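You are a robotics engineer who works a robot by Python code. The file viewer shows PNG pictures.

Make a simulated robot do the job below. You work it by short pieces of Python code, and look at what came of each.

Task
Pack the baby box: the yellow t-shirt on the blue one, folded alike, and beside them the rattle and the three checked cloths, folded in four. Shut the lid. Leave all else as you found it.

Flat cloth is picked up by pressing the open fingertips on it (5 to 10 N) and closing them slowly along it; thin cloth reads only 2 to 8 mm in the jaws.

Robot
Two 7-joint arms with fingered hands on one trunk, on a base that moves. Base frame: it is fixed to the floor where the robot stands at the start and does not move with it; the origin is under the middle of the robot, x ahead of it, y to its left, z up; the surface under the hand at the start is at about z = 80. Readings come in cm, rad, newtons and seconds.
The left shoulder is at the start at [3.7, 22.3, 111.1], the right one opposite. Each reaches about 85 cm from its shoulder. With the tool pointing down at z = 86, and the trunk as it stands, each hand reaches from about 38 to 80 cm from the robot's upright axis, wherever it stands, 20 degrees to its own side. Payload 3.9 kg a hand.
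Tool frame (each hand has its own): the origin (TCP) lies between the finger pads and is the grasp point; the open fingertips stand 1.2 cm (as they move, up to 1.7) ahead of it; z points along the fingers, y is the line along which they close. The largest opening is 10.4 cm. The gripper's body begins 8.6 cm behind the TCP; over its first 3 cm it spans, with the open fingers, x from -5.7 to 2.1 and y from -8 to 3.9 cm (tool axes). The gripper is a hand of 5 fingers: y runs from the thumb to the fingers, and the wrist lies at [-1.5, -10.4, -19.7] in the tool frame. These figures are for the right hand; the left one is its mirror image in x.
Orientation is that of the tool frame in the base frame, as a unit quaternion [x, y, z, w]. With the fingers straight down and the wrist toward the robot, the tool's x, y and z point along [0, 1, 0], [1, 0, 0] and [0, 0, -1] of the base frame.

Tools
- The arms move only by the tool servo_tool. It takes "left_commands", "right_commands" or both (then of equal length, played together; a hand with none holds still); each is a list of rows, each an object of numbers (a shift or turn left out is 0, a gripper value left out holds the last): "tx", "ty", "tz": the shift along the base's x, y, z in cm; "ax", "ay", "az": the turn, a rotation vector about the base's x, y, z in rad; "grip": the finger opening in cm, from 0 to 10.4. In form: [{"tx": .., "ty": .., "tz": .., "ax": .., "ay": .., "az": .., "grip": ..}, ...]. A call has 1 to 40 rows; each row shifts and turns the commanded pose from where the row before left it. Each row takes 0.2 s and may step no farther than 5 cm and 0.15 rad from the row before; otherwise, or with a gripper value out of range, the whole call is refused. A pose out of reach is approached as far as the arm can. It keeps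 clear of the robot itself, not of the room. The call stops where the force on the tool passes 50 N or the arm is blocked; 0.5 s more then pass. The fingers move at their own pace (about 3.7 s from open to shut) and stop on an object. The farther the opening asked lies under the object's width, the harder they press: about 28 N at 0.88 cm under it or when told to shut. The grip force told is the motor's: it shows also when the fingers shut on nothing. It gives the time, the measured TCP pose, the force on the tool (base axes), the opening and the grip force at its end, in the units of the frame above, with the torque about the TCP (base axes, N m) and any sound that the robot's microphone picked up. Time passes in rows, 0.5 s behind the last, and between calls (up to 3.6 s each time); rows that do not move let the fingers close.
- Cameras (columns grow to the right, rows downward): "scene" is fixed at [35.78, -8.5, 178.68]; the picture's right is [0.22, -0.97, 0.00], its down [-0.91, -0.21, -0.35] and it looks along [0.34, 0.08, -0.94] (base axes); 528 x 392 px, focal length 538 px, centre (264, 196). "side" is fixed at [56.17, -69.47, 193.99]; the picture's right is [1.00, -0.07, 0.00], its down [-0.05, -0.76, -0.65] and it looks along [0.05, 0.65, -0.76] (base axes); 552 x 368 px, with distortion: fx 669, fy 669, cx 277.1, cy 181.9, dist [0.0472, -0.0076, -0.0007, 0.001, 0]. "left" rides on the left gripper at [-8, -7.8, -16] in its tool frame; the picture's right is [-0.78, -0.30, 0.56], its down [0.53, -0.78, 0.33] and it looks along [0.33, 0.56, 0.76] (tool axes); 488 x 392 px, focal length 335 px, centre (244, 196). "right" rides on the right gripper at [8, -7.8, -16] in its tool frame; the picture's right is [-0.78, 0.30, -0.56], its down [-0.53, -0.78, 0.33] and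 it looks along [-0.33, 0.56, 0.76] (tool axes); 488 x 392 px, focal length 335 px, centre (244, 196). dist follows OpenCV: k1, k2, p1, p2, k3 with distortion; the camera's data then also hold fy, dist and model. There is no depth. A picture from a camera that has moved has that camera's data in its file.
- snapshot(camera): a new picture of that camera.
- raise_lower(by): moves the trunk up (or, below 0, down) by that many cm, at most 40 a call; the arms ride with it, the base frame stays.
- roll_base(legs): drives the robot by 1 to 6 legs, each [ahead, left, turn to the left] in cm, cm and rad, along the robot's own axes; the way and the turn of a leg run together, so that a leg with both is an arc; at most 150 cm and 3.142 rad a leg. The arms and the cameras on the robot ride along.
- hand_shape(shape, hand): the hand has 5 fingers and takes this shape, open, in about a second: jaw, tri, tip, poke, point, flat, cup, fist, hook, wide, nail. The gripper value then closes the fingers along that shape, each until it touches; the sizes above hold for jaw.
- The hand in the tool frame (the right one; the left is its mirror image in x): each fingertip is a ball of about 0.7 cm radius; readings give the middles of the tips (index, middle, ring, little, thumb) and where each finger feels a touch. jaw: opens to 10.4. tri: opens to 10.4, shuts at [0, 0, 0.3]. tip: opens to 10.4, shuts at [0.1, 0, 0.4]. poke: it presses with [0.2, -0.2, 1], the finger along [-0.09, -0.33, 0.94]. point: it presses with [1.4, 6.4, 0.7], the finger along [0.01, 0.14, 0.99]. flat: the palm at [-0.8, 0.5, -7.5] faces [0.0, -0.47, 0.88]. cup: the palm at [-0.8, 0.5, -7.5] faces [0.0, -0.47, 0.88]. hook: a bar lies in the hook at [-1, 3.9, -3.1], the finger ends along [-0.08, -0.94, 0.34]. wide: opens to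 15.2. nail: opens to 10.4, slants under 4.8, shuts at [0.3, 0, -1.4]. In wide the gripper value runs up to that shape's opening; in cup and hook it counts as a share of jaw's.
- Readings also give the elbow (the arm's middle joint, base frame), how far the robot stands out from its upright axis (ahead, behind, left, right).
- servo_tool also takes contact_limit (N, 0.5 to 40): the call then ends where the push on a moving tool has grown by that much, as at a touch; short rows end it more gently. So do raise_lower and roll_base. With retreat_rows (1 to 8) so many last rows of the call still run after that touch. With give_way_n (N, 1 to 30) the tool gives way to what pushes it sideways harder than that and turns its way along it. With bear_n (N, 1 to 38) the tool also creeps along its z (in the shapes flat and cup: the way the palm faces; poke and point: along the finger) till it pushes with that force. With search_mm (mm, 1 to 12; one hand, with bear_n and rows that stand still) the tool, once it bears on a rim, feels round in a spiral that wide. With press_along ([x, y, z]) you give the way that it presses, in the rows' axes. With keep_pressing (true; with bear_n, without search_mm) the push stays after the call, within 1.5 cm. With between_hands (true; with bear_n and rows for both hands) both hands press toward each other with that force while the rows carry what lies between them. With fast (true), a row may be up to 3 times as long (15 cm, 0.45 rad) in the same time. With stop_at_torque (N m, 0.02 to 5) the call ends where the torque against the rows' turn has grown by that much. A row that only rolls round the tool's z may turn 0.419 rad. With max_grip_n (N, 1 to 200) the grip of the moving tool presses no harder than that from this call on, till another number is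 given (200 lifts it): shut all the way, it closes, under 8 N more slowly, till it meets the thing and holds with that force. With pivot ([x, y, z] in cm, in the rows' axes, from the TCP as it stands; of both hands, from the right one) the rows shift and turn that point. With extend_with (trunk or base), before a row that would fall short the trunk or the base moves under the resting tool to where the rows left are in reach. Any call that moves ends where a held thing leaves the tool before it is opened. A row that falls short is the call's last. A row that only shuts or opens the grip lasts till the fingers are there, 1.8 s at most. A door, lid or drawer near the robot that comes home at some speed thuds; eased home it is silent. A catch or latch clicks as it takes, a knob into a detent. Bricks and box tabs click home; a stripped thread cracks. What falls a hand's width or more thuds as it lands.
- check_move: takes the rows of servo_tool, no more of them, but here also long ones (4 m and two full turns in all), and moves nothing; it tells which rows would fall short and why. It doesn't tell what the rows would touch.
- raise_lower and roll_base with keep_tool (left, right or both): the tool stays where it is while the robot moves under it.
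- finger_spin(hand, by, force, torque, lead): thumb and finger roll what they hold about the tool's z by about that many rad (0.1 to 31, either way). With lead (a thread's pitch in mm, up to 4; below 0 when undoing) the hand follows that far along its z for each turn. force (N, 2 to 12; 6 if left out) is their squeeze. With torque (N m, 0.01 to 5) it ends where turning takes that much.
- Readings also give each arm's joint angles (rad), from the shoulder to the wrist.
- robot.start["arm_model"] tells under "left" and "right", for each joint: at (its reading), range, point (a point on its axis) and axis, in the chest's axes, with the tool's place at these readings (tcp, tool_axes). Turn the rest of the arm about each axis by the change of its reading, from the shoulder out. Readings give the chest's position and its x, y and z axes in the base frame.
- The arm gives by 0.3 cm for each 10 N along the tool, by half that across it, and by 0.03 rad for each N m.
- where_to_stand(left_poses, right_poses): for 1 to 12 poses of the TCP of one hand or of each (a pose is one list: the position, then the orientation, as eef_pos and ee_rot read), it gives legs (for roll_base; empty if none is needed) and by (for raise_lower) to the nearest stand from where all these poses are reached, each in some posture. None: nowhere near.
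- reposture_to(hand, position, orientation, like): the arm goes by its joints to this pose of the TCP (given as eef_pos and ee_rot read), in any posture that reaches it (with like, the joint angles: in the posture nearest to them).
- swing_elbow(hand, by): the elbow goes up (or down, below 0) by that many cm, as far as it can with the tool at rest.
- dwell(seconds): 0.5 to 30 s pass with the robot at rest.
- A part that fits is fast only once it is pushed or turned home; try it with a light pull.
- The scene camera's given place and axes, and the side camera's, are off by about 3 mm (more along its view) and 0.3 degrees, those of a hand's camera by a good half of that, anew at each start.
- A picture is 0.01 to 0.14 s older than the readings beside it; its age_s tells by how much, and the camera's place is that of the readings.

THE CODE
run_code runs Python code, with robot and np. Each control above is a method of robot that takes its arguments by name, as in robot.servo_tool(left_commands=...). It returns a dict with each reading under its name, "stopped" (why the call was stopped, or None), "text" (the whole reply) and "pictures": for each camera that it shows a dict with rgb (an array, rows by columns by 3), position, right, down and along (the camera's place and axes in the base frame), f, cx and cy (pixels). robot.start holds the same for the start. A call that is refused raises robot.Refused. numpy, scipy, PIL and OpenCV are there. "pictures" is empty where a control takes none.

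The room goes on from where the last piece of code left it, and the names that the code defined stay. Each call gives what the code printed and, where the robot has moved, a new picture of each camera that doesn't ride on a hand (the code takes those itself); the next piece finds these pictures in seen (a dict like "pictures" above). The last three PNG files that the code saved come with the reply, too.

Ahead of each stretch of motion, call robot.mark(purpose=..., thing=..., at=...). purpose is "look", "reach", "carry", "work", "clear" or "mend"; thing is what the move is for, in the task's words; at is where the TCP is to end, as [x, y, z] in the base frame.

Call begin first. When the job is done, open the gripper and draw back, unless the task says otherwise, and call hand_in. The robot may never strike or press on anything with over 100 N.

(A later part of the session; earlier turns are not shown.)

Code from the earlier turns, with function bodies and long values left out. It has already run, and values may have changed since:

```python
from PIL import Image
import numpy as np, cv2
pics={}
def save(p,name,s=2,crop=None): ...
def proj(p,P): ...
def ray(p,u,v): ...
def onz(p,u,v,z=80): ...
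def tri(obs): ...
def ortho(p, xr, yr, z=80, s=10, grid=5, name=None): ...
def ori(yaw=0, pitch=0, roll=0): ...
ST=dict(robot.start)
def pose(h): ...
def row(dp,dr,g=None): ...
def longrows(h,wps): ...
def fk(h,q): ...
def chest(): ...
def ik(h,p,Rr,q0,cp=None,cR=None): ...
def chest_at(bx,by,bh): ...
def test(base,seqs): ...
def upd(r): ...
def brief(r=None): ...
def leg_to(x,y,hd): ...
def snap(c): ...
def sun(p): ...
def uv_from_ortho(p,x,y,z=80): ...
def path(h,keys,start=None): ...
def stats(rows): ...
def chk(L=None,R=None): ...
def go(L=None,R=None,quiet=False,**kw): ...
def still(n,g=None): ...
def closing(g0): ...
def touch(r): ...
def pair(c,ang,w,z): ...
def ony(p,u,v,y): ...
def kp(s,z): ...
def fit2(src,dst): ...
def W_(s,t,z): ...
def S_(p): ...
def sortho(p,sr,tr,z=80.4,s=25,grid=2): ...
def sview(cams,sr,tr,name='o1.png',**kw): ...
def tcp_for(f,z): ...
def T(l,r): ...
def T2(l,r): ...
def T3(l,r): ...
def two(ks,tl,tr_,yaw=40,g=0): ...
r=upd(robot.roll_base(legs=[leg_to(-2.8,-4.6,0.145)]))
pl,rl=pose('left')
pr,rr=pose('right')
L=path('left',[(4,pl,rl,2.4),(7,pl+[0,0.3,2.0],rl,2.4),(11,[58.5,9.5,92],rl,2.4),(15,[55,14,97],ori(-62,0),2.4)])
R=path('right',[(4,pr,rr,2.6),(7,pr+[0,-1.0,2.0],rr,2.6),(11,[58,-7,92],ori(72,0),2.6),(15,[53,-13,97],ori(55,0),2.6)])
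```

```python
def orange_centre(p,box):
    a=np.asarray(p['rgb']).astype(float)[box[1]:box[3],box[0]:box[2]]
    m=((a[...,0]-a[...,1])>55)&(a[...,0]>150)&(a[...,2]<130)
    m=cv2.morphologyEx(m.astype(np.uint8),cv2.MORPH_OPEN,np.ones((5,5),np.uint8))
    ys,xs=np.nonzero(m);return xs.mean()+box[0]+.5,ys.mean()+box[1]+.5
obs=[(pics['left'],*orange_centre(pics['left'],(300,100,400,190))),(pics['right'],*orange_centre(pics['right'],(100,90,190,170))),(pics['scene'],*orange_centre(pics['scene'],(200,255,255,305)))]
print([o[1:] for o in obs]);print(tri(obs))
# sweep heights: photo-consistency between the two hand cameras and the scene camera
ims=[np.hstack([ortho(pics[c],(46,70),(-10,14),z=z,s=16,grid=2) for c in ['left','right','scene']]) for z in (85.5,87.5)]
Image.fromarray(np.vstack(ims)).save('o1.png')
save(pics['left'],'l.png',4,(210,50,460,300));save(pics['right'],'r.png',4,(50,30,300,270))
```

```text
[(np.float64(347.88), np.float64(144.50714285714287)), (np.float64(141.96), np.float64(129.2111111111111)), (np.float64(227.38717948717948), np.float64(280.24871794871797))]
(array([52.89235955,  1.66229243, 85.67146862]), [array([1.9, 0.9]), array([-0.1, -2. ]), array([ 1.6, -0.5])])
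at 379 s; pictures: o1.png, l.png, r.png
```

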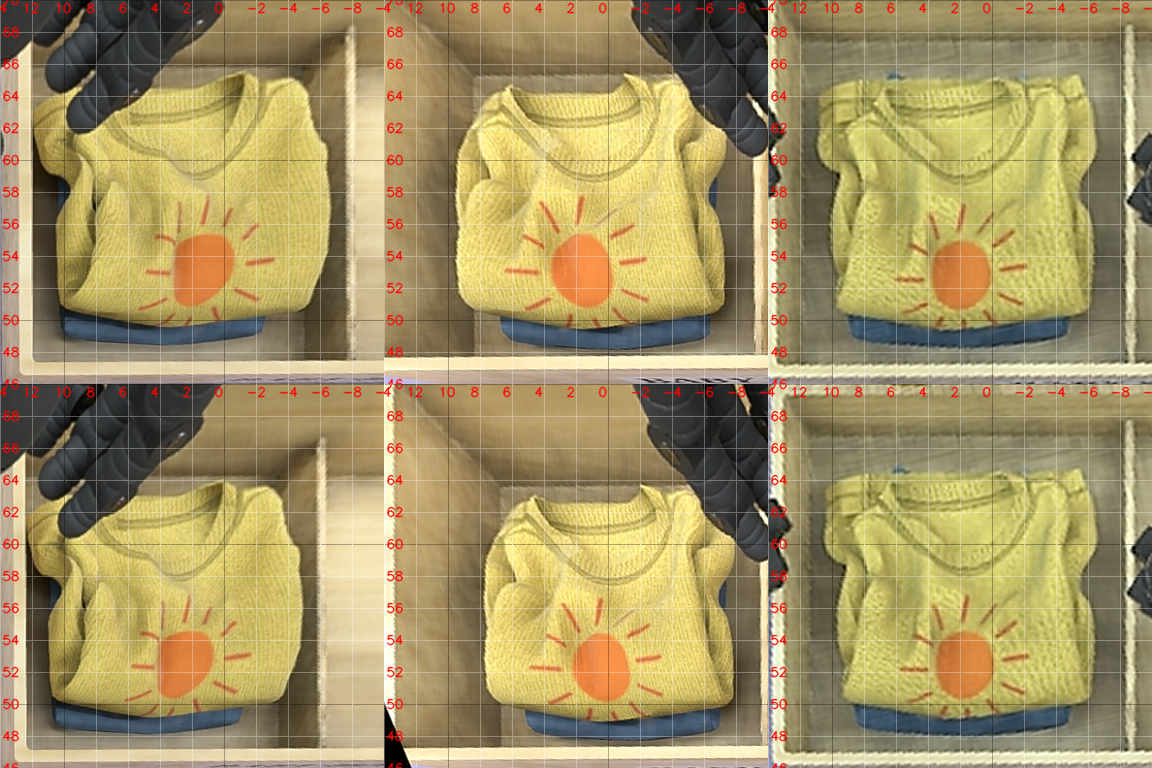

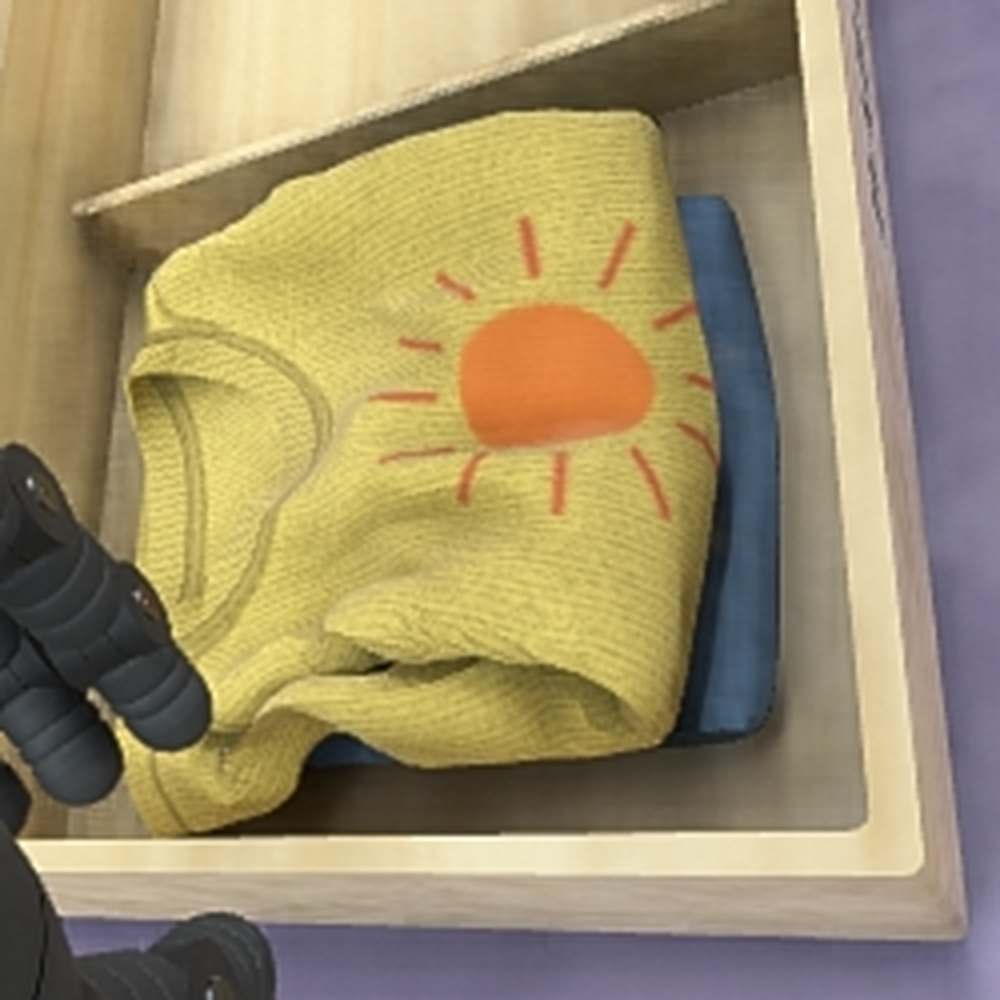

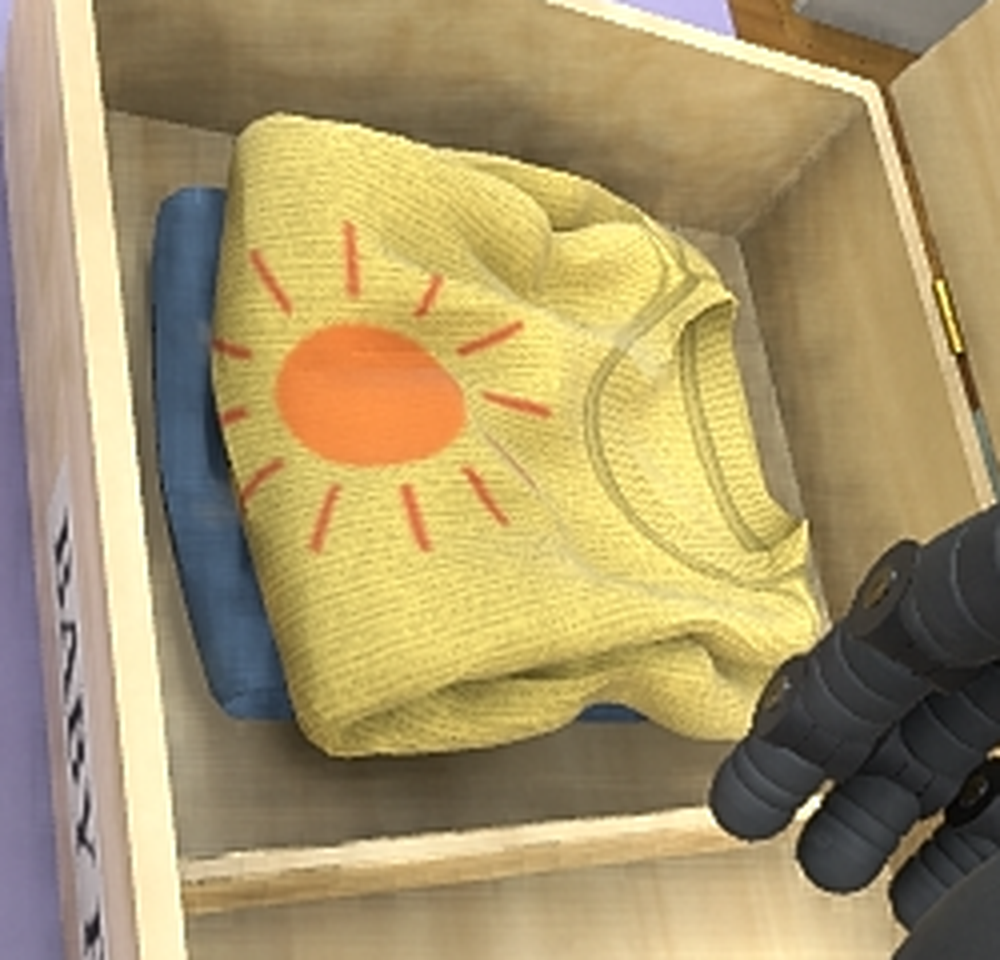

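```python
L=path('left',[(5,[55.2,6.3,90],ori(-50,0),3.2),(8,[55,6.6,86.5],ori(-48,0),3.2)])
R=path('right',[(5,[54.8,-3.6,90],ori(50,0),3.2),(8,[55,-3.4,86.5],ori(48,0),3.2)])
if chk(L,R):
    robot.mark(purpose='work',thing='yellow t-shirt (pat flat)',at=[55,6.9,84])
    go(L,R)
    go(path('left',[(5,[55,7.1,83.4],None,3.2)]),path('right',[(5,[55,-3.6,83.4],None,3.2)]),contact_limit=5)
    for c in ['left','right']: snap(c)
    Image.fromarray(np.hstack([np.asarray(pics['left']['rgb']),np.asarray(pics['right']['rgb'])]).astype(np.uint8)).resize((1464,588),Image.LANCZOS).save('h.png')
```

```text
L (8, np.float64(2.87), np.float64(0.042))
R (8, np.float64(3.31), np.float64(0.017))
['every row is in reach']
t=382.2 stopped=None
left: p=[54.93, 6.64, 86.54] F=[-0.3, -0.3, 0.4] gap=3.32 gf=0.1 q=[1.18, 0.39, -0.94, 1.4, 1.15, -1.24, -0.18]
right: p=[55.03, -3.31, 86.47] F=[0.5, -0.2, 0.5] gap=3.19 gf=0.1 q=[1.55, 0.56, -1.57, 1.57, 1.24, -0.9, 0.39]
t=384.0 stopped=stopped in row 5 (left hand): the force on the tool changed by as much as was asked; the commanded pose now lies on the row's line, as far along as the tool got
left: p=[55.02, 6.77, 84.99] F=[-0.2, -0.5, 3.1] gap=3.15 gf=0.0 q=[1.15, 0.39, -0.94, 1.39, 1.14, -1.2, -0.2]
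right: p=[55.05, -3.53, 84.98] F=[0.9, 0.2, 3.3] gap=3.19 gf=0.1 q=[1.52, 0.56, -1.57, 1.56, 1.22, -0.88, 0.39]
at 384 s; pictures: scene, side, h.png
```

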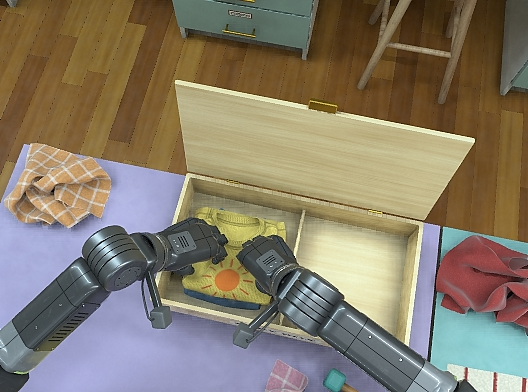

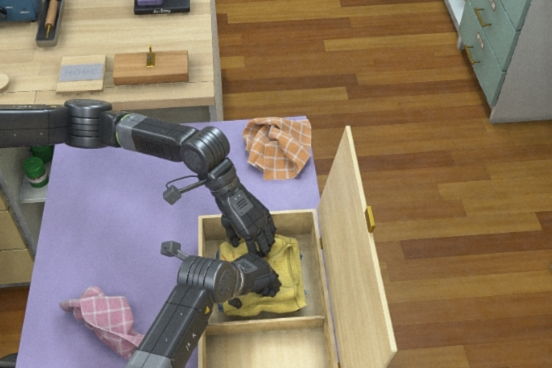

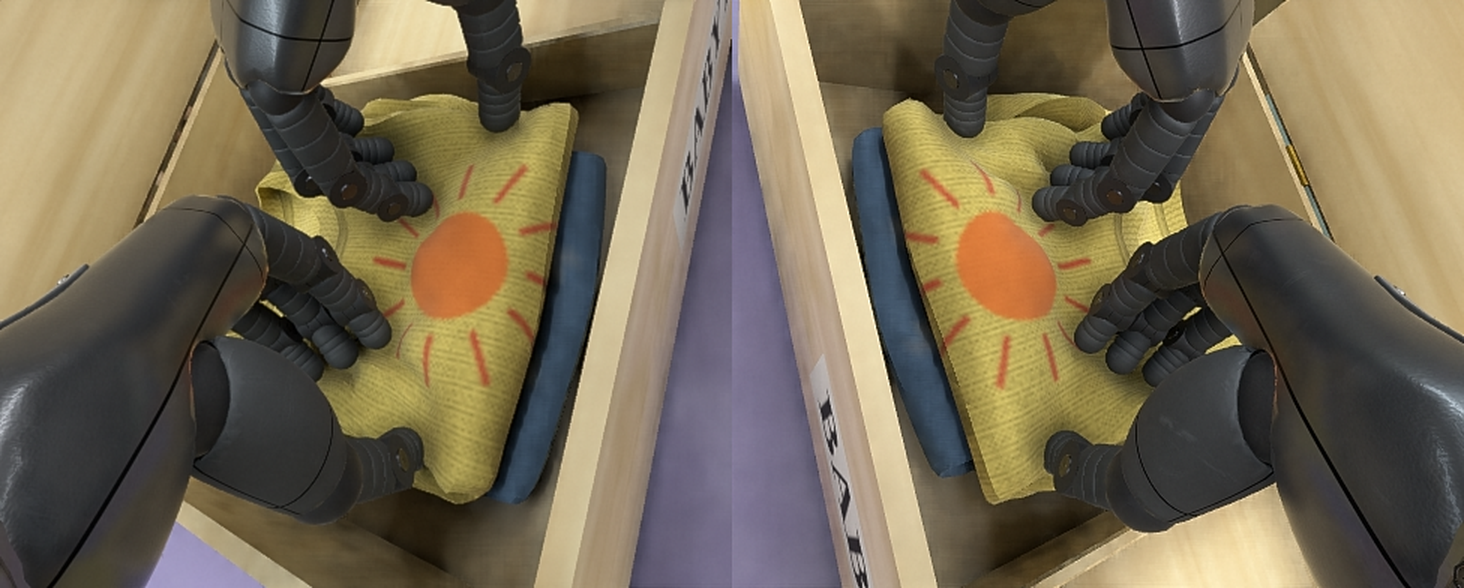

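```python
pl,rl=pose('left');pr,rr=pose('right')
L=path('left',[(4,pl+[0,0,6],rl,3.2),(14,[46,12,100],ori(-25,0),2.4),(16,[46,12,100],ori(-25,0),2.4)])
R=path('right',[(4,pr+[0,-0.5,7],ori(46,0),3.2),(10,[47,-15,97],ori(10,0),4.5),(16,[39.5,-24,93],ori(-16,0),4.5)])
if chk(L,R):
    robot.mark(purpose='reach',thing='rattle',at=[39.5,-25,81.8])
    go(L,R);print(ST['right_elbow'])
    for c in ['scene','side','left','right']: snap(c)
    Image.fromarray(np.hstack([np.asarray(pics['left']['rgb']),np.asarray(pics['right']['rgb'])]).astype(np.uint8)).resize((1464,588),Image.LANCZOS).save('h.png')
    Image.fromarray(np.hstack([ortho(pics[c],(14,52),(-42,8),z=81,s=14,grid=2) for c in ['right','left']])).save('o1.png')
    save(pics['side'],'side.png',5,(190,200,340,330))
```

```text
L (16, np.float64(1.9), np.float64(0.04))
R (16, np.float64(3.05), np.float64(0.105))
['every row is in reach']
t=387.9 stopped=None
left: p=[45.98, 12.11, 99.94] F=[-0.2, -0.4, 0.1] gap=2.35 gf=0.0 q=[1.3, 0.61, -0.81, 1.91, 1.1, -1.61, 0.47]
right: p=[39.47, -24.09, 92.86] F=[0.5, 0.9, 0.2] gap=4.38 gf=0.1 q=[1.7, 1.09, -1.56, 2.45, 0.98, -1.7, 1.71]
[24.3, -52.61, 112.2]
at 388 s; pictures: scene, side, h.png, o1.png, side.png
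```

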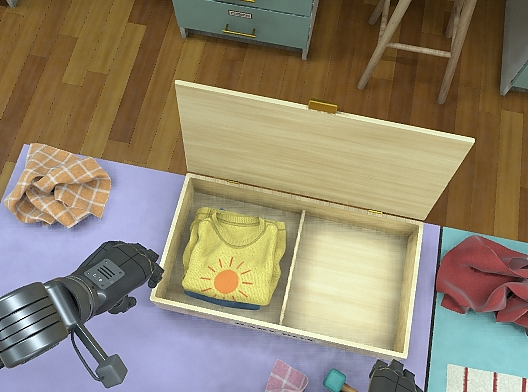

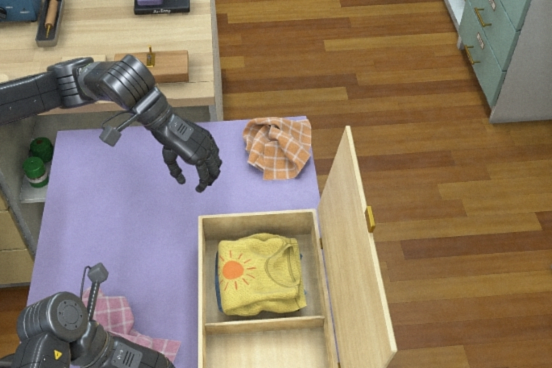

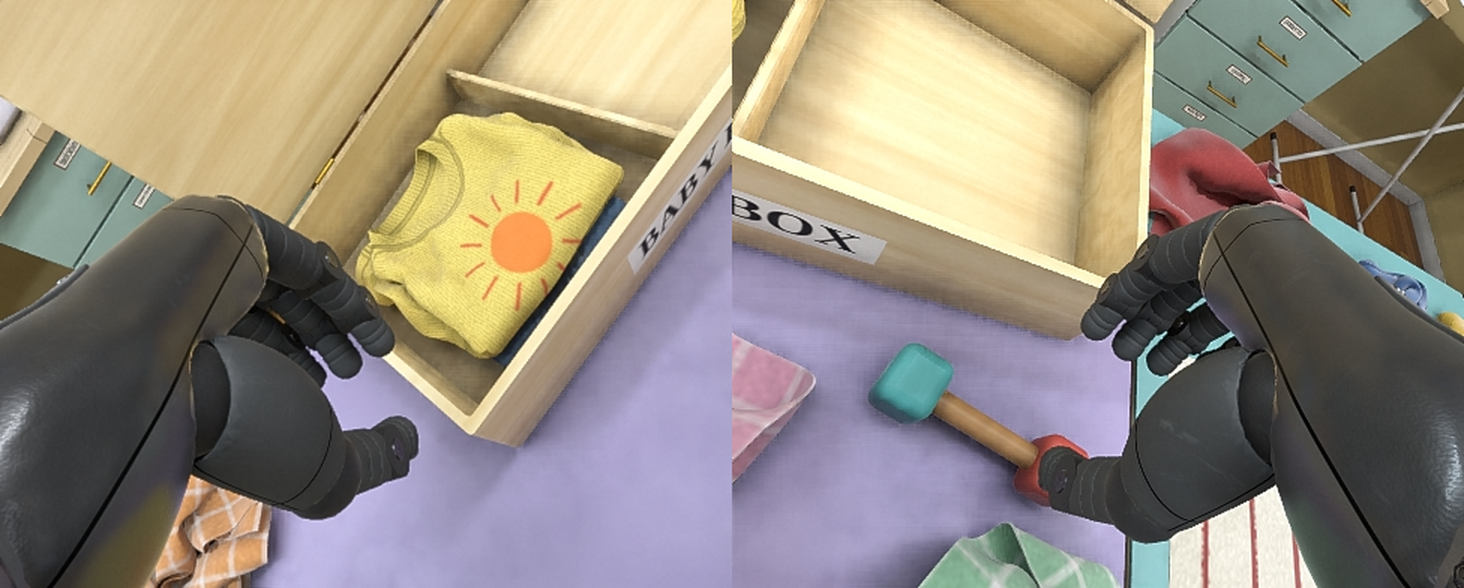

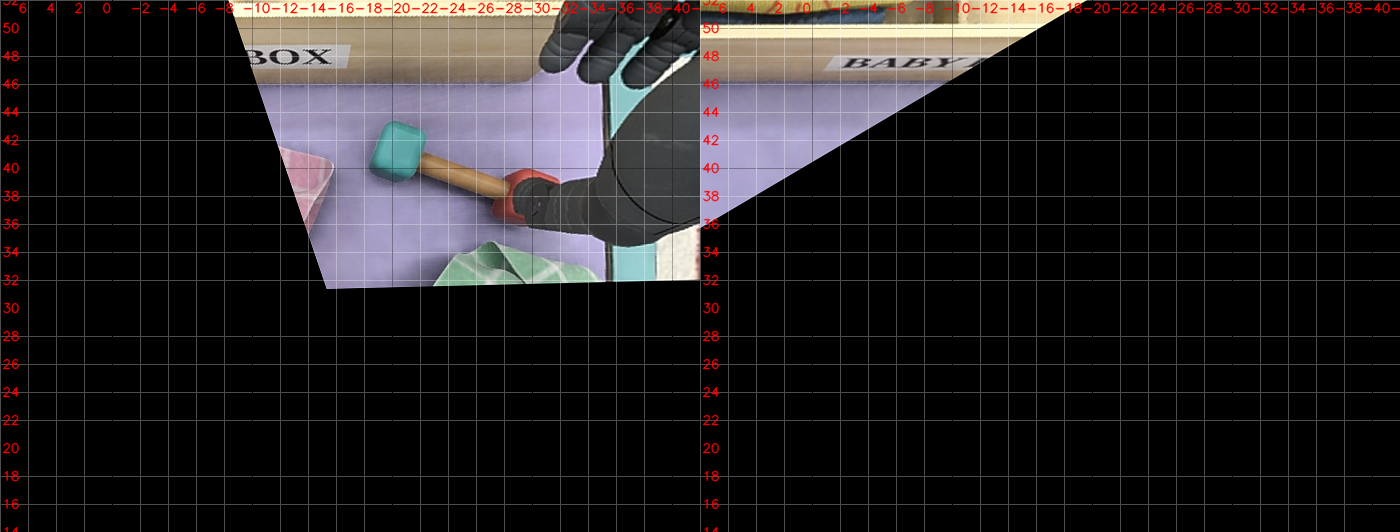

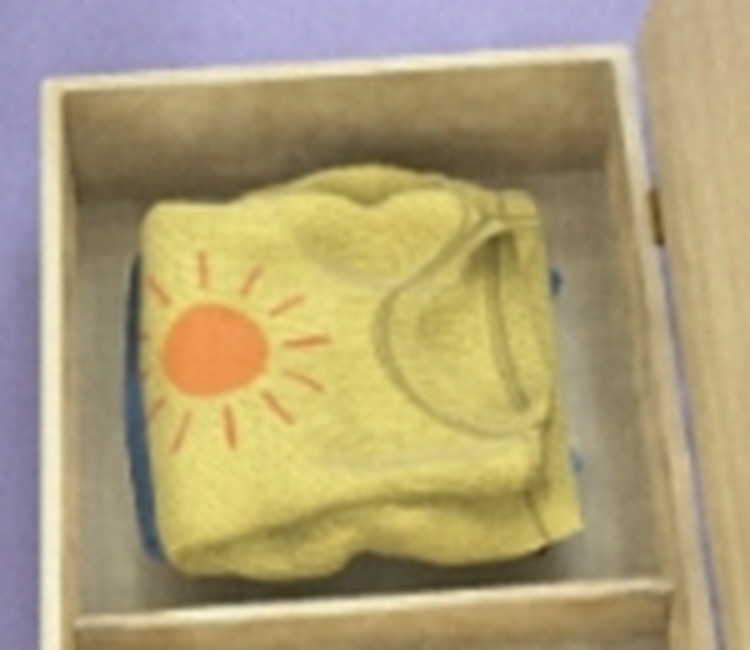

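```python
ax=np.array([np.sin(np.radians(21.5)),np.cos(np.radians(21.5)),0])
G=np.array([39.3,-25.05,81.75])+1.5*ax
R=path('right',[(4,G+[0,0,4.5],ori(-21.5,0),3.6),(7,G,ori(-21.5,0),3.6)])
if chk(None,R):
    robot.mark(purpose='reach',thing='rattle',at=G.round(1).tolist())
    go(None,R,contact_limit=5)
    go(None,[row([0,0,0],[0,0,0],0)]+still(2,0),max_grip_n=12);print(ST.get('right_touch'))
    snap('right');save(pics['right'],'r.png',2)
```

```text
R (7, np.float64(1.73), np.float64(0.025))
['every row is in reach']
t=392.7 stopped=None
left: p=[45.99, 12.09, 99.92] F=[-0.2, -0.2, 0.1] gap=2.35 gf=0.0 q=[1.3, 0.6, -0.81, 1.91, 1.1, -1.61, 0.47]
right: p=[39.75, -23.63, 81.76] F=[0.5, 0.8, 0.6] gap=3.65 gf=0.1 q=[1.47, 1.0, -1.76, 2.36, 0.64, -1.63, 1.94]
t=395.2 stopped=None
left: p=[45.99, 12.09, 99.93] F=[-0.2, -0.3, 0.2] gap=2.35 gf=0.0 q=[1.3, 0.6, -0.81, 1.91, 1.1, -1.61, 0.47]
right: p=[39.76, -23.65, 81.78] F=[0.5, 0.9, 0.6] gap=0.33 gf=11.8 q=[1.47, 1.0, -1.76, 2.36, 0.64, -1.64, 1.94]
[[0.94, 0.93, -1.75], None, None, [-4.24, 0.62, -1.04], None]
at 395 s; pictures: scene, side, r.png
```

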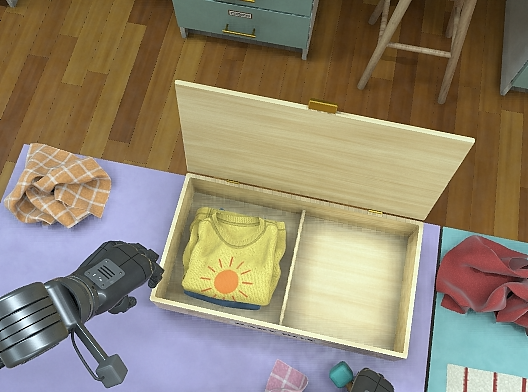

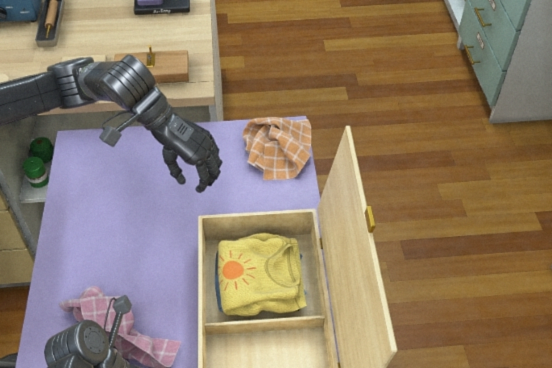

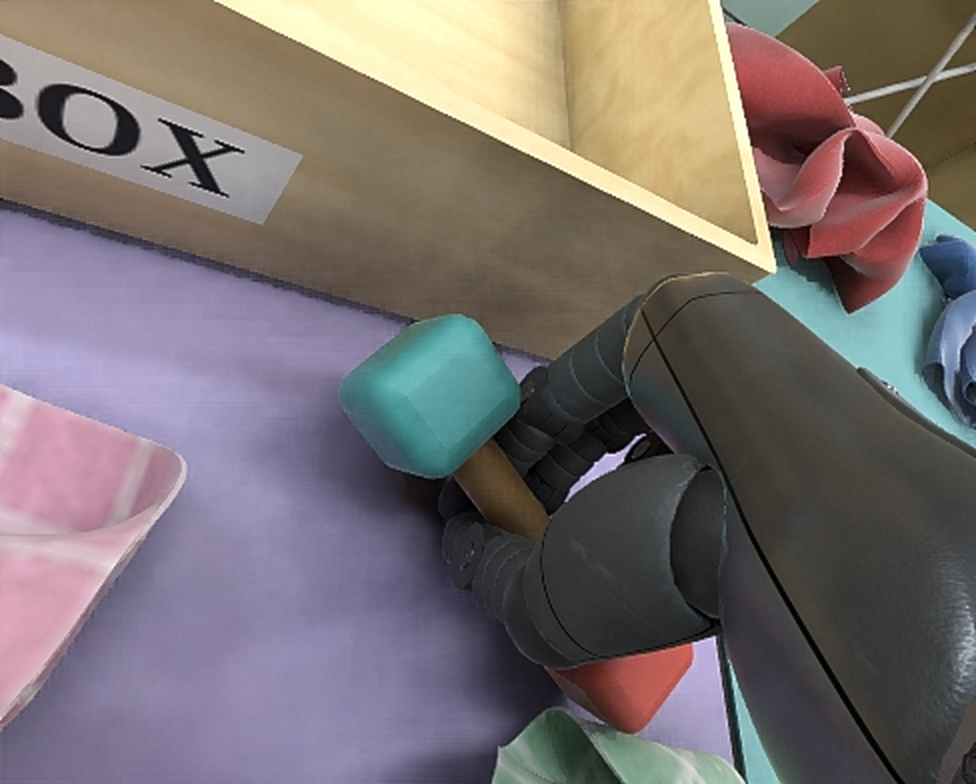

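```python
print(tri([(pics['right'],215,197),(seen['scene'],342,374)]))
pr,rr=pose('right')
robot.mark(purpose='carry',thing='rattle',at=[65,-17.5,82.8])
go(None,path('right',[(4,pr+[0,0,3],rr,0)]));print(ST.get('right_touch'),ST['right_fingertips'])
snap('right');save(pics['right'],'r.png',2);snap('scene');save(pics['scene'],'sc.png',8,(310,335,420,392))
```

```text
(array([ 41.83638213, -20.43150589,  84.84590599]), [array([-1.6, -2.1]), array([0.4, 0.7])])
t=396.5 stopped=None
left: p=[45.99, 12.1, 99.93] F=[-0.2, -0.5, 0.2] gap=2.35 gf=0.1 q=[1.3, 0.6, -0.81, 1.91, 1.1, -1.61, 0.47]
right: p=[39.73, -23.58, 84.79] F=[0.7, 0.3, -0.4] gap=0.0 gf=12.2 q=[1.52, 1.01, -1.7, 2.39, 0.73, -1.68, 1.91]
[[0.66, 0.61, -1.73], None, None, [-4.26, 0.37, -1.11], None] [[0.43, 0.35, 0.35], [-1.06, 0.07, 0.11], [-2.7, -0.13, 0.01], [-4.25, 0.86, -1.24], [0.04, -0.54, 0.19]]
at 397 s; pictures: scene, side, r.png, sc.png
```

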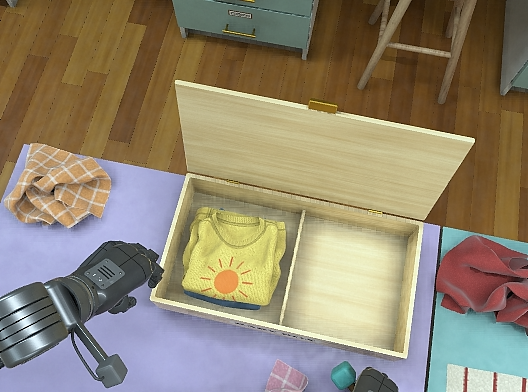

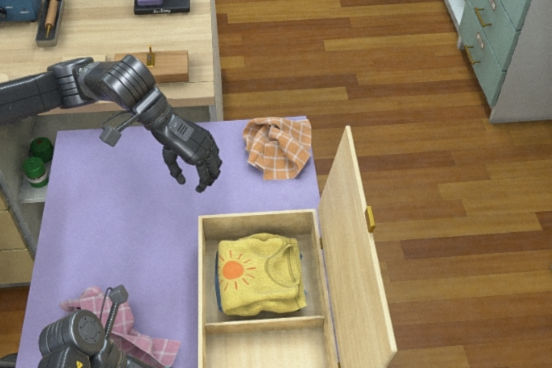

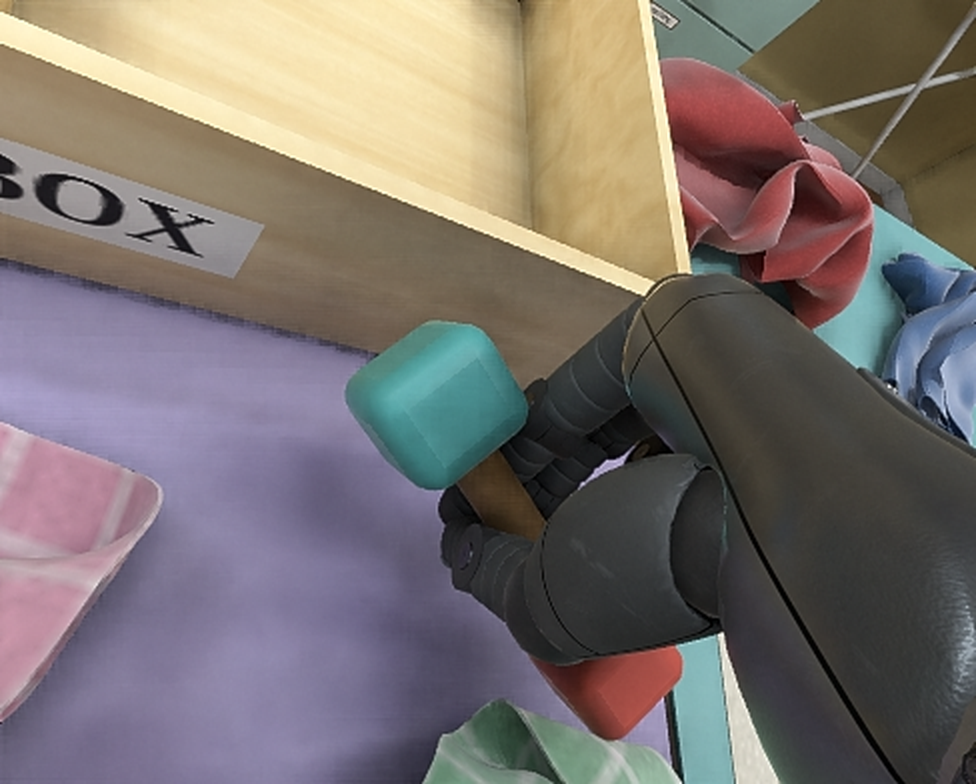

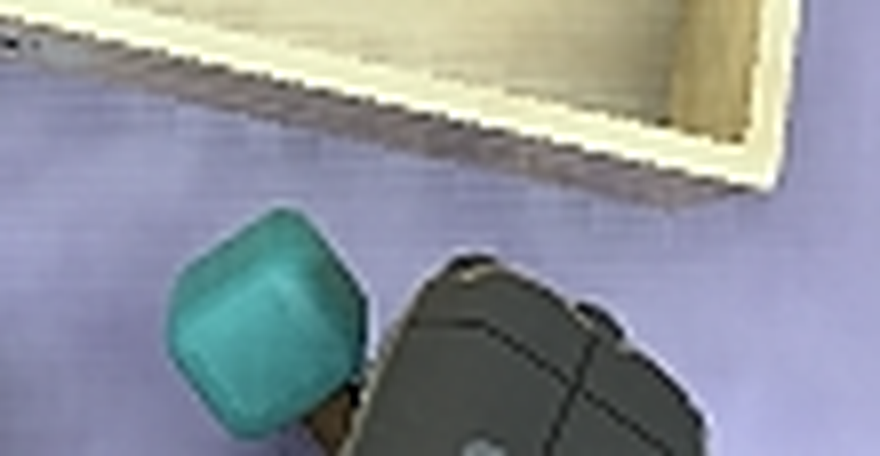

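```python
pr,rr=pose('right')
T,_=tri([(pics['right'],218,202),(pics['scene'],343.5,375.3)]);print(T,rr.inv().apply(T-pr))
p=pics['right'];d=ray(p,303,333)
for k in np.arange(14,24,0.5):
    X=p['position']+k*d
    if abs(np.linalg.norm(X-T)-9.7)<0.6: print(k,X.round(1),rr.inv().apply(X-pr).round(1),np.linalg.norm(X-T).round(1))
Image.fromarray(np.hstack([ortho(pics['scene'],(44,72),(-32,-6),z=z,s=24,grid=2) for z in (81,88.4)])).save('o1.png')
```

```text
[ 41.4416062  -20.29741478  88.22138005] [ 3.66714082  0.35082652 -3.45084476]
20.5 [ 35.7 -27.3  86. ] [-5.  -2.4 -1.2] 9.3
21.0 [ 35.7 -27.6  85.6] [-5.3 -2.3 -0.8] 9.7
21.5 [ 35.7 -28.   85.3] [-5.6 -2.1 -0.4] 10.0
at 397 s; pictures: o1.png
```

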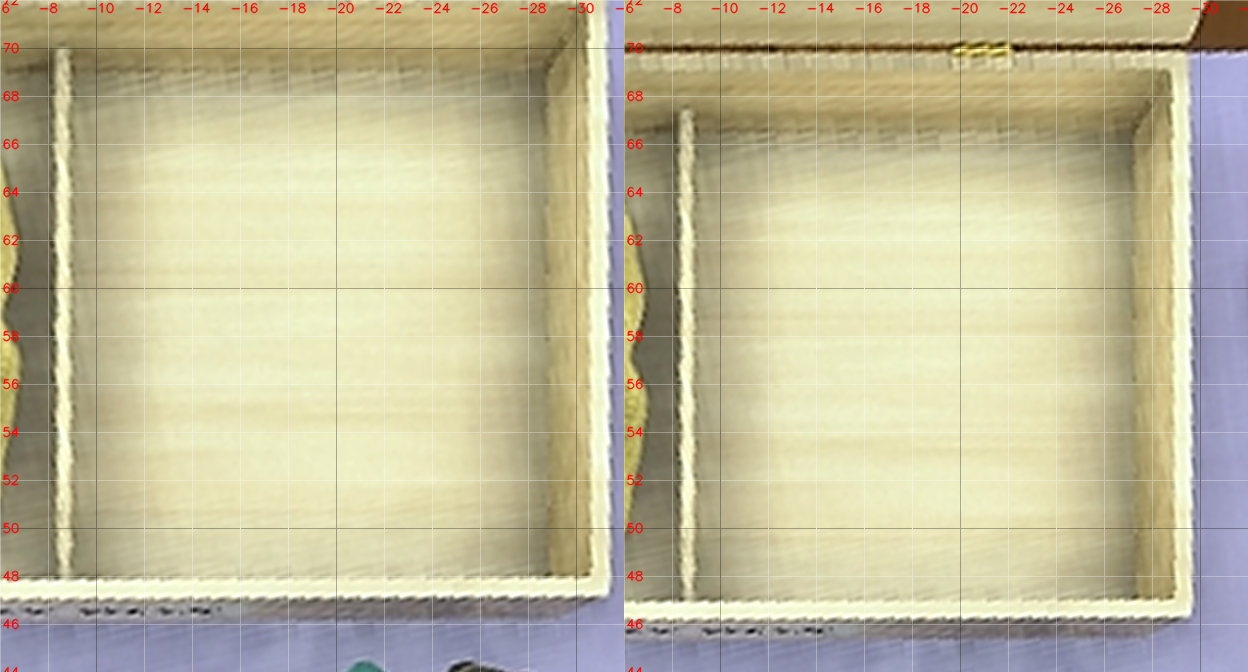

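```python
R=path('right',[(4,[40,-23,92],ori(-15,-5),0),(8,[46,-20.5,94],ori(2,-11),0),(12,[52,-18.2,91],ori(17,-15),0),(15,[51.8,-18,86],ori(19,-15),0)])
if chk(None,R):
    robot.mark(purpose='carry',thing='rattle',at=[51.2,-18,82.3])
    go(None,R);print(ST.get('right_touch'))
    snap('right');save(pics['right'],'r.png',2);snap('scene');save(pics['scene'],'sc.png',5,(270,230,440,392))
```

```text
R (15, np.float64(2.36), np.float64(0.079))
['every row is in reach']
t=400.0 stopped=None
left: p=[45.99, 12.1, 99.94] F=[-0.3, -0.4, 0.0] gap=2.35 gf=0.0 q=[1.3, 0.61, -0.81, 1.91, 1.1, -1.61, 0.47]
right: p=[51.85, -18.01, 85.94] F=[0.4, 0.7, -0.3] gap=0.0 gf=11.9 q=[1.57, 0.82, -1.57, 1.74, 1.24, -1.23, 0.76]
[[1.02, 0.56, -1.97], None, [-2.76, -0.54, -0.59], [-4.01, 0.54, -1.08], [-0.1, -0.9, -1.77]]
at 400 s; pictures: scene, side, r.png, sc.png
```

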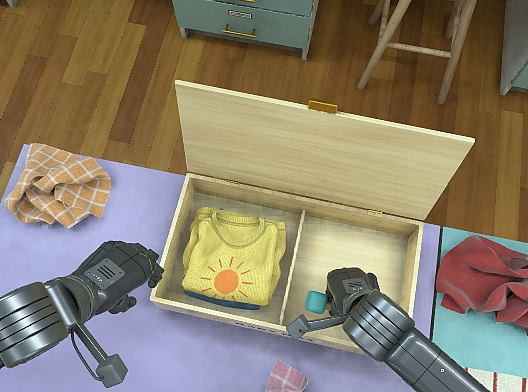

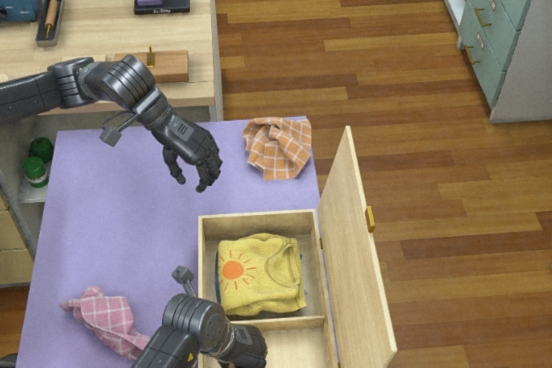

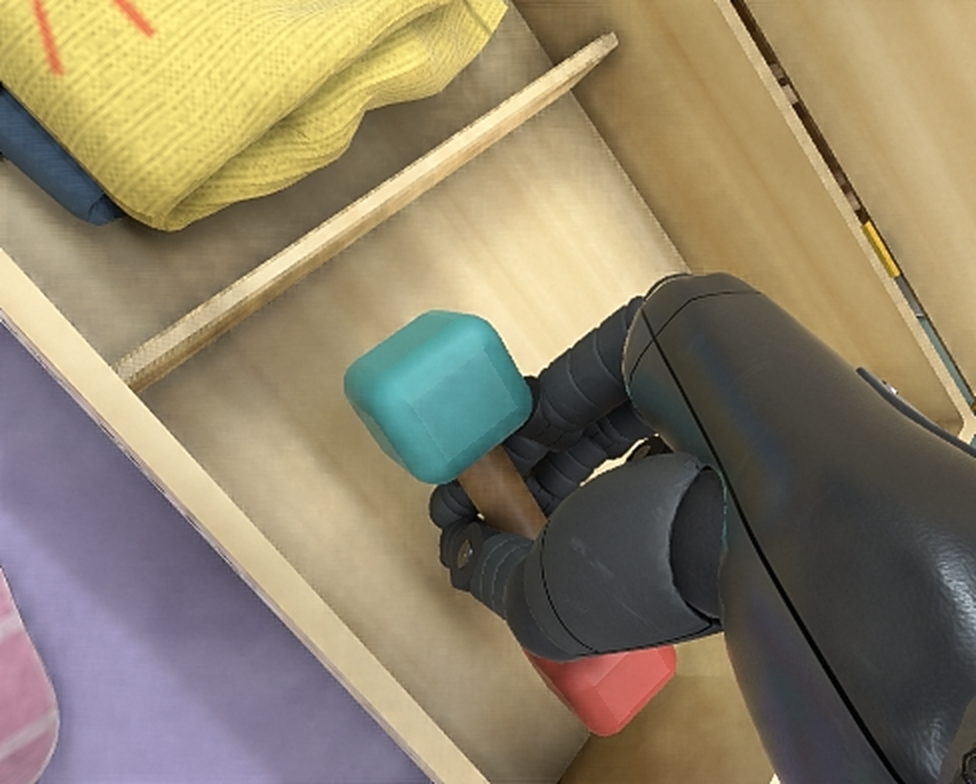

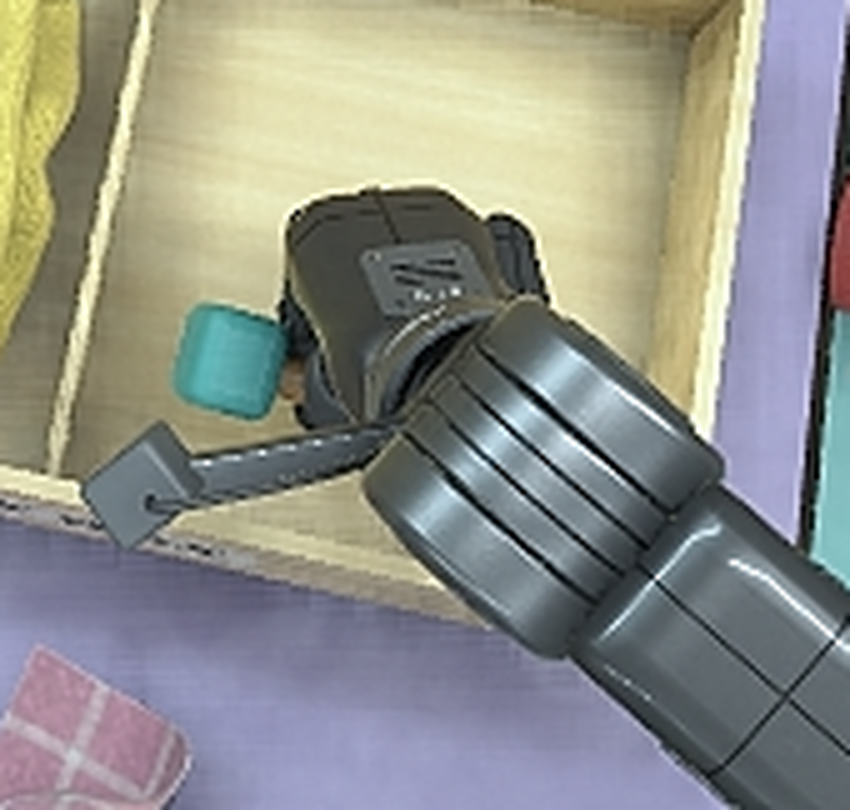

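```python
go(None,path('right',[(6,[50.7,-18,82.1],None,0)]),contact_limit=3)
pr,rr=pose('right')
robot.mark(purpose='clear',thing='rattle',at=[50,-18,94])
go(None,[row([0,0,0.1],[0,0,0],1.3)]+[row([0,0,0],[0,0,0],g) for g in (1.6,1.9,2.2,2.5,2.8,2.8)])
snap('right');save(pics['right'],'r.png',2)
```

```text
t=402.1 stopped=None
left: p=[45.99, 12.12, 99.93] F=[-0.3, -0.3, 0.0] gap=2.35 gf=0.1 q=[1.3, 0.61, -0.81, 1.91, 1.1, -1.61, 0.47]
right: p=[50.77, -18.04, 82.15] F=[0.9, 0.9, 0.9] gap=0.0 gf=12.3 q=[1.52, 0.83, -1.61, 1.76, 1.17, -1.16, 0.8]
t=404.5 stopped=None
left: p=[45.93, 12.09, 99.95] F=[-0.3, -0.3, 0.0] gap=2.35 gf=0.1 q=[1.3, 0.6, -0.81, 1.91, 1.1, -1.61, 0.47]
right: p=[50.69, -18.0, 82.58] F=[-3.1, -1.4, 8.7] gap=2.9 gf=0.0 q=[1.52, 0.83, -1.61, 1.76, 1.18, -1.17, 0.8]
at 405 s; pictures: scene, side, r.png
```

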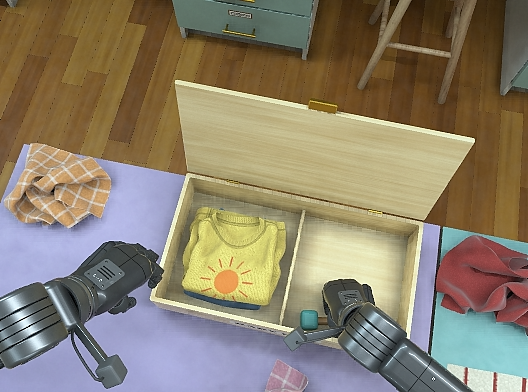

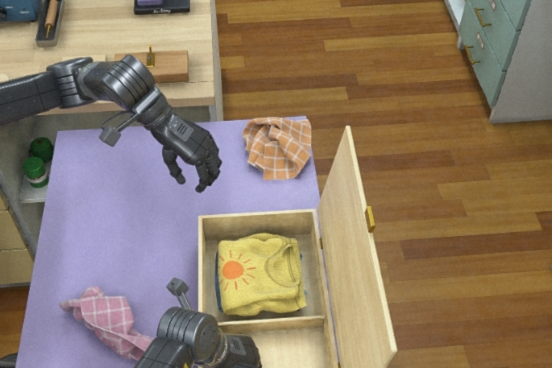

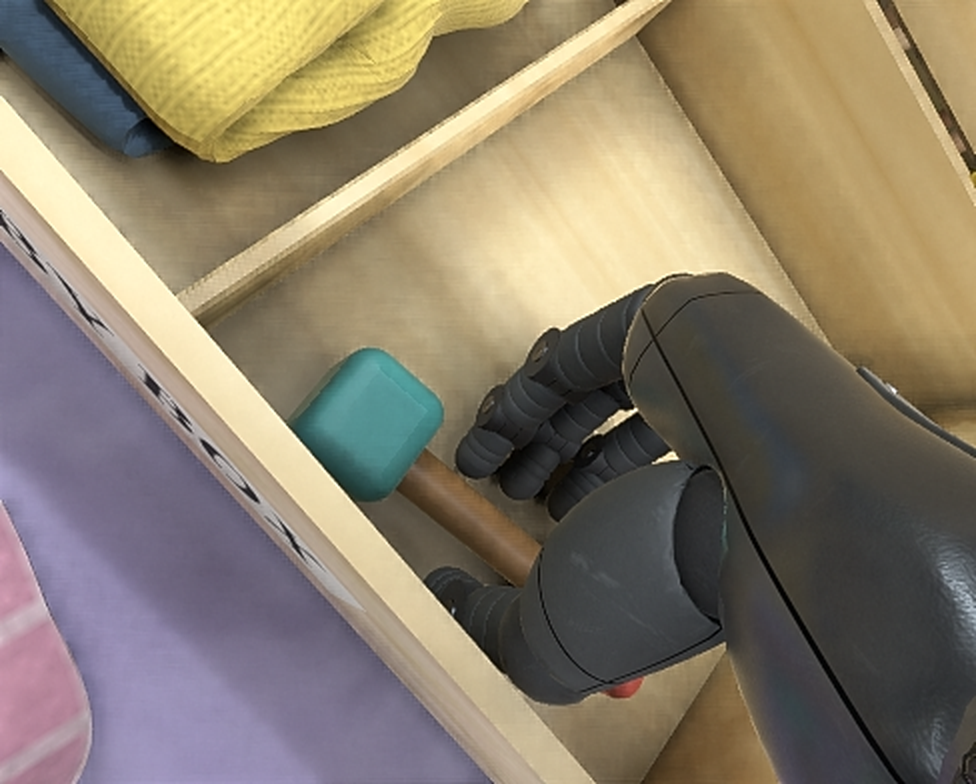

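```python
p=pics['right']
print(onz(p,185,212,82.6),onz(p,210,236,82.6),onz(p,265,282,82.6))
# the cloths as seen so far
Image.fromarray(np.hstack([ortho(seen['side'],(12,48),(-16,12),z=81,s=22,grid=2),ortho(seen['side'],(42,78),(24,52),z=81.5,s=22,grid=2)])).save('o1.png')
ortho(seen['scene'],(50,76),(24,52),z=81.5,s=30,grid=2,name='o2.png');
```

```text
[ 50.02549363 -14.05413463  82.6       ] [ 50.2605054  -15.99099189  82.6       ] [ 51.09118125 -20.35257425  82.6       ]
at 405 s; pictures: o1.png, o2.png
```

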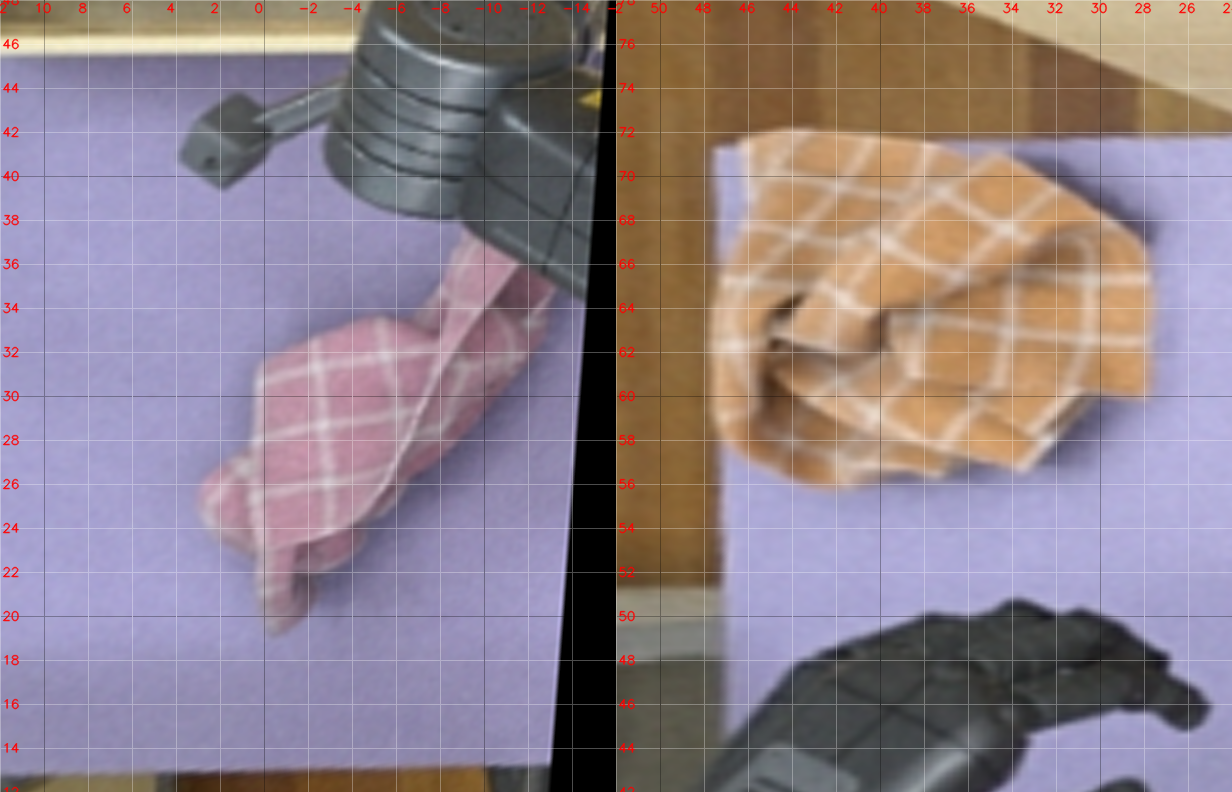

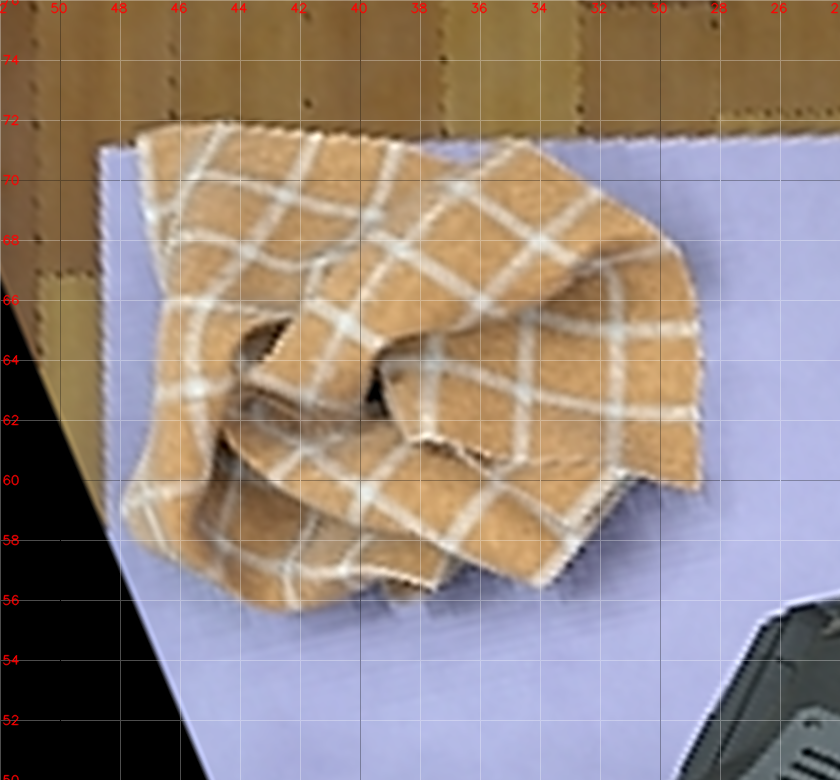

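```python
pr,rr=pose('right')
robot.mark(purpose='clear',thing='rattle',at=[49,-18,96])
go(None,path('right',[(3,pr+[0.3,0,4],rr,2.8),(7,[49.5,-17.5,96],ori(24,-5),2.8)]))
robot.mark(purpose='reach',thing='pink checked cloth',at=[36,-14,96])
r=upd(robot.roll_base(legs=[leg_to(-13,-4,0.0)]));brief(r);print(ST['robot x, y, heading'])
L=path('left',[(8,[26,7,97],ori(-45,0),2.4)]);R=path('right',[(8,[31,-17,97],ori(35,0),2.4)])
if chk(L,R):
    go(L,R)
    for c in ['scene','side','left','right']: snap(c)
    Image.fromarray(np.hstack([np.asarray(pics['left']['rgb']),np.asarray(pics['right']['rgb'])]).astype(np.uint8)).resize((1464,588),Image.LANCZOS).save('h.png')
    Image.fromarray(np.hstack([ortho(pics[c],(14,46),(-22,8),z=81,s=22,grid=2) for c in ['left','right']])).save('o1.png')
```

```text
t=406.3 stopped=None
left: p=[45.95, 12.11, 99.95] F=[-0.5, -0.4, 0.3] gap=2.35 gf=0.0 q=[1.3, 0.61, -0.81, 1.91, 1.1, -1.61, 0.47]
right: p=[49.51, -17.53, 95.68] F=[0.6, 0.2, 0.2] gap=2.97 gf=0.1 q=[1.72, 0.93, -1.48, 1.95, 1.27, -1.28, 0.77]
t=408.1 stopped=None
left: p=[37.48, 7.27, 99.91] F=[-0.1, -0.6, 0.0] gap=2.35 gf=0.0 q=[1.3, 0.61, -0.81, 1.91, 1.1, -1.61, 0.47]
right: p=[37.51, -22.58, 95.61] F=[0.4, 0.7, 0.2] gap=2.97 gf=0.1 q=[1.71, 0.93, -1.48, 1.95, 1.27, -1.28, 0.77]
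[-12.63, -4.03, 0.009]
L (8, np.float64(1.48), np.float64(0.029))
R (8, np.float64(1.09), np.float64(0.04))
['every row is in reach']
t=410.2 stopped=None
left: p=[25.95, 7.04, 97.06] F=[0.0, -0.1, 0.3] gap=2.35 gf=0.0 q=[1.14, 0.76, -0.74, 2.3, 1.23, -1.58, 0.49]
right: p=[30.94, -16.96, 96.98] F=[0.1, 0.7, 0.4] gap=2.55 gf=0.0 q=[1.7, 0.96, -1.42, 2.19, 1.3, -1.19, 0.69]
at 410 s; pictures: scene, side, h.png, o1.png
```

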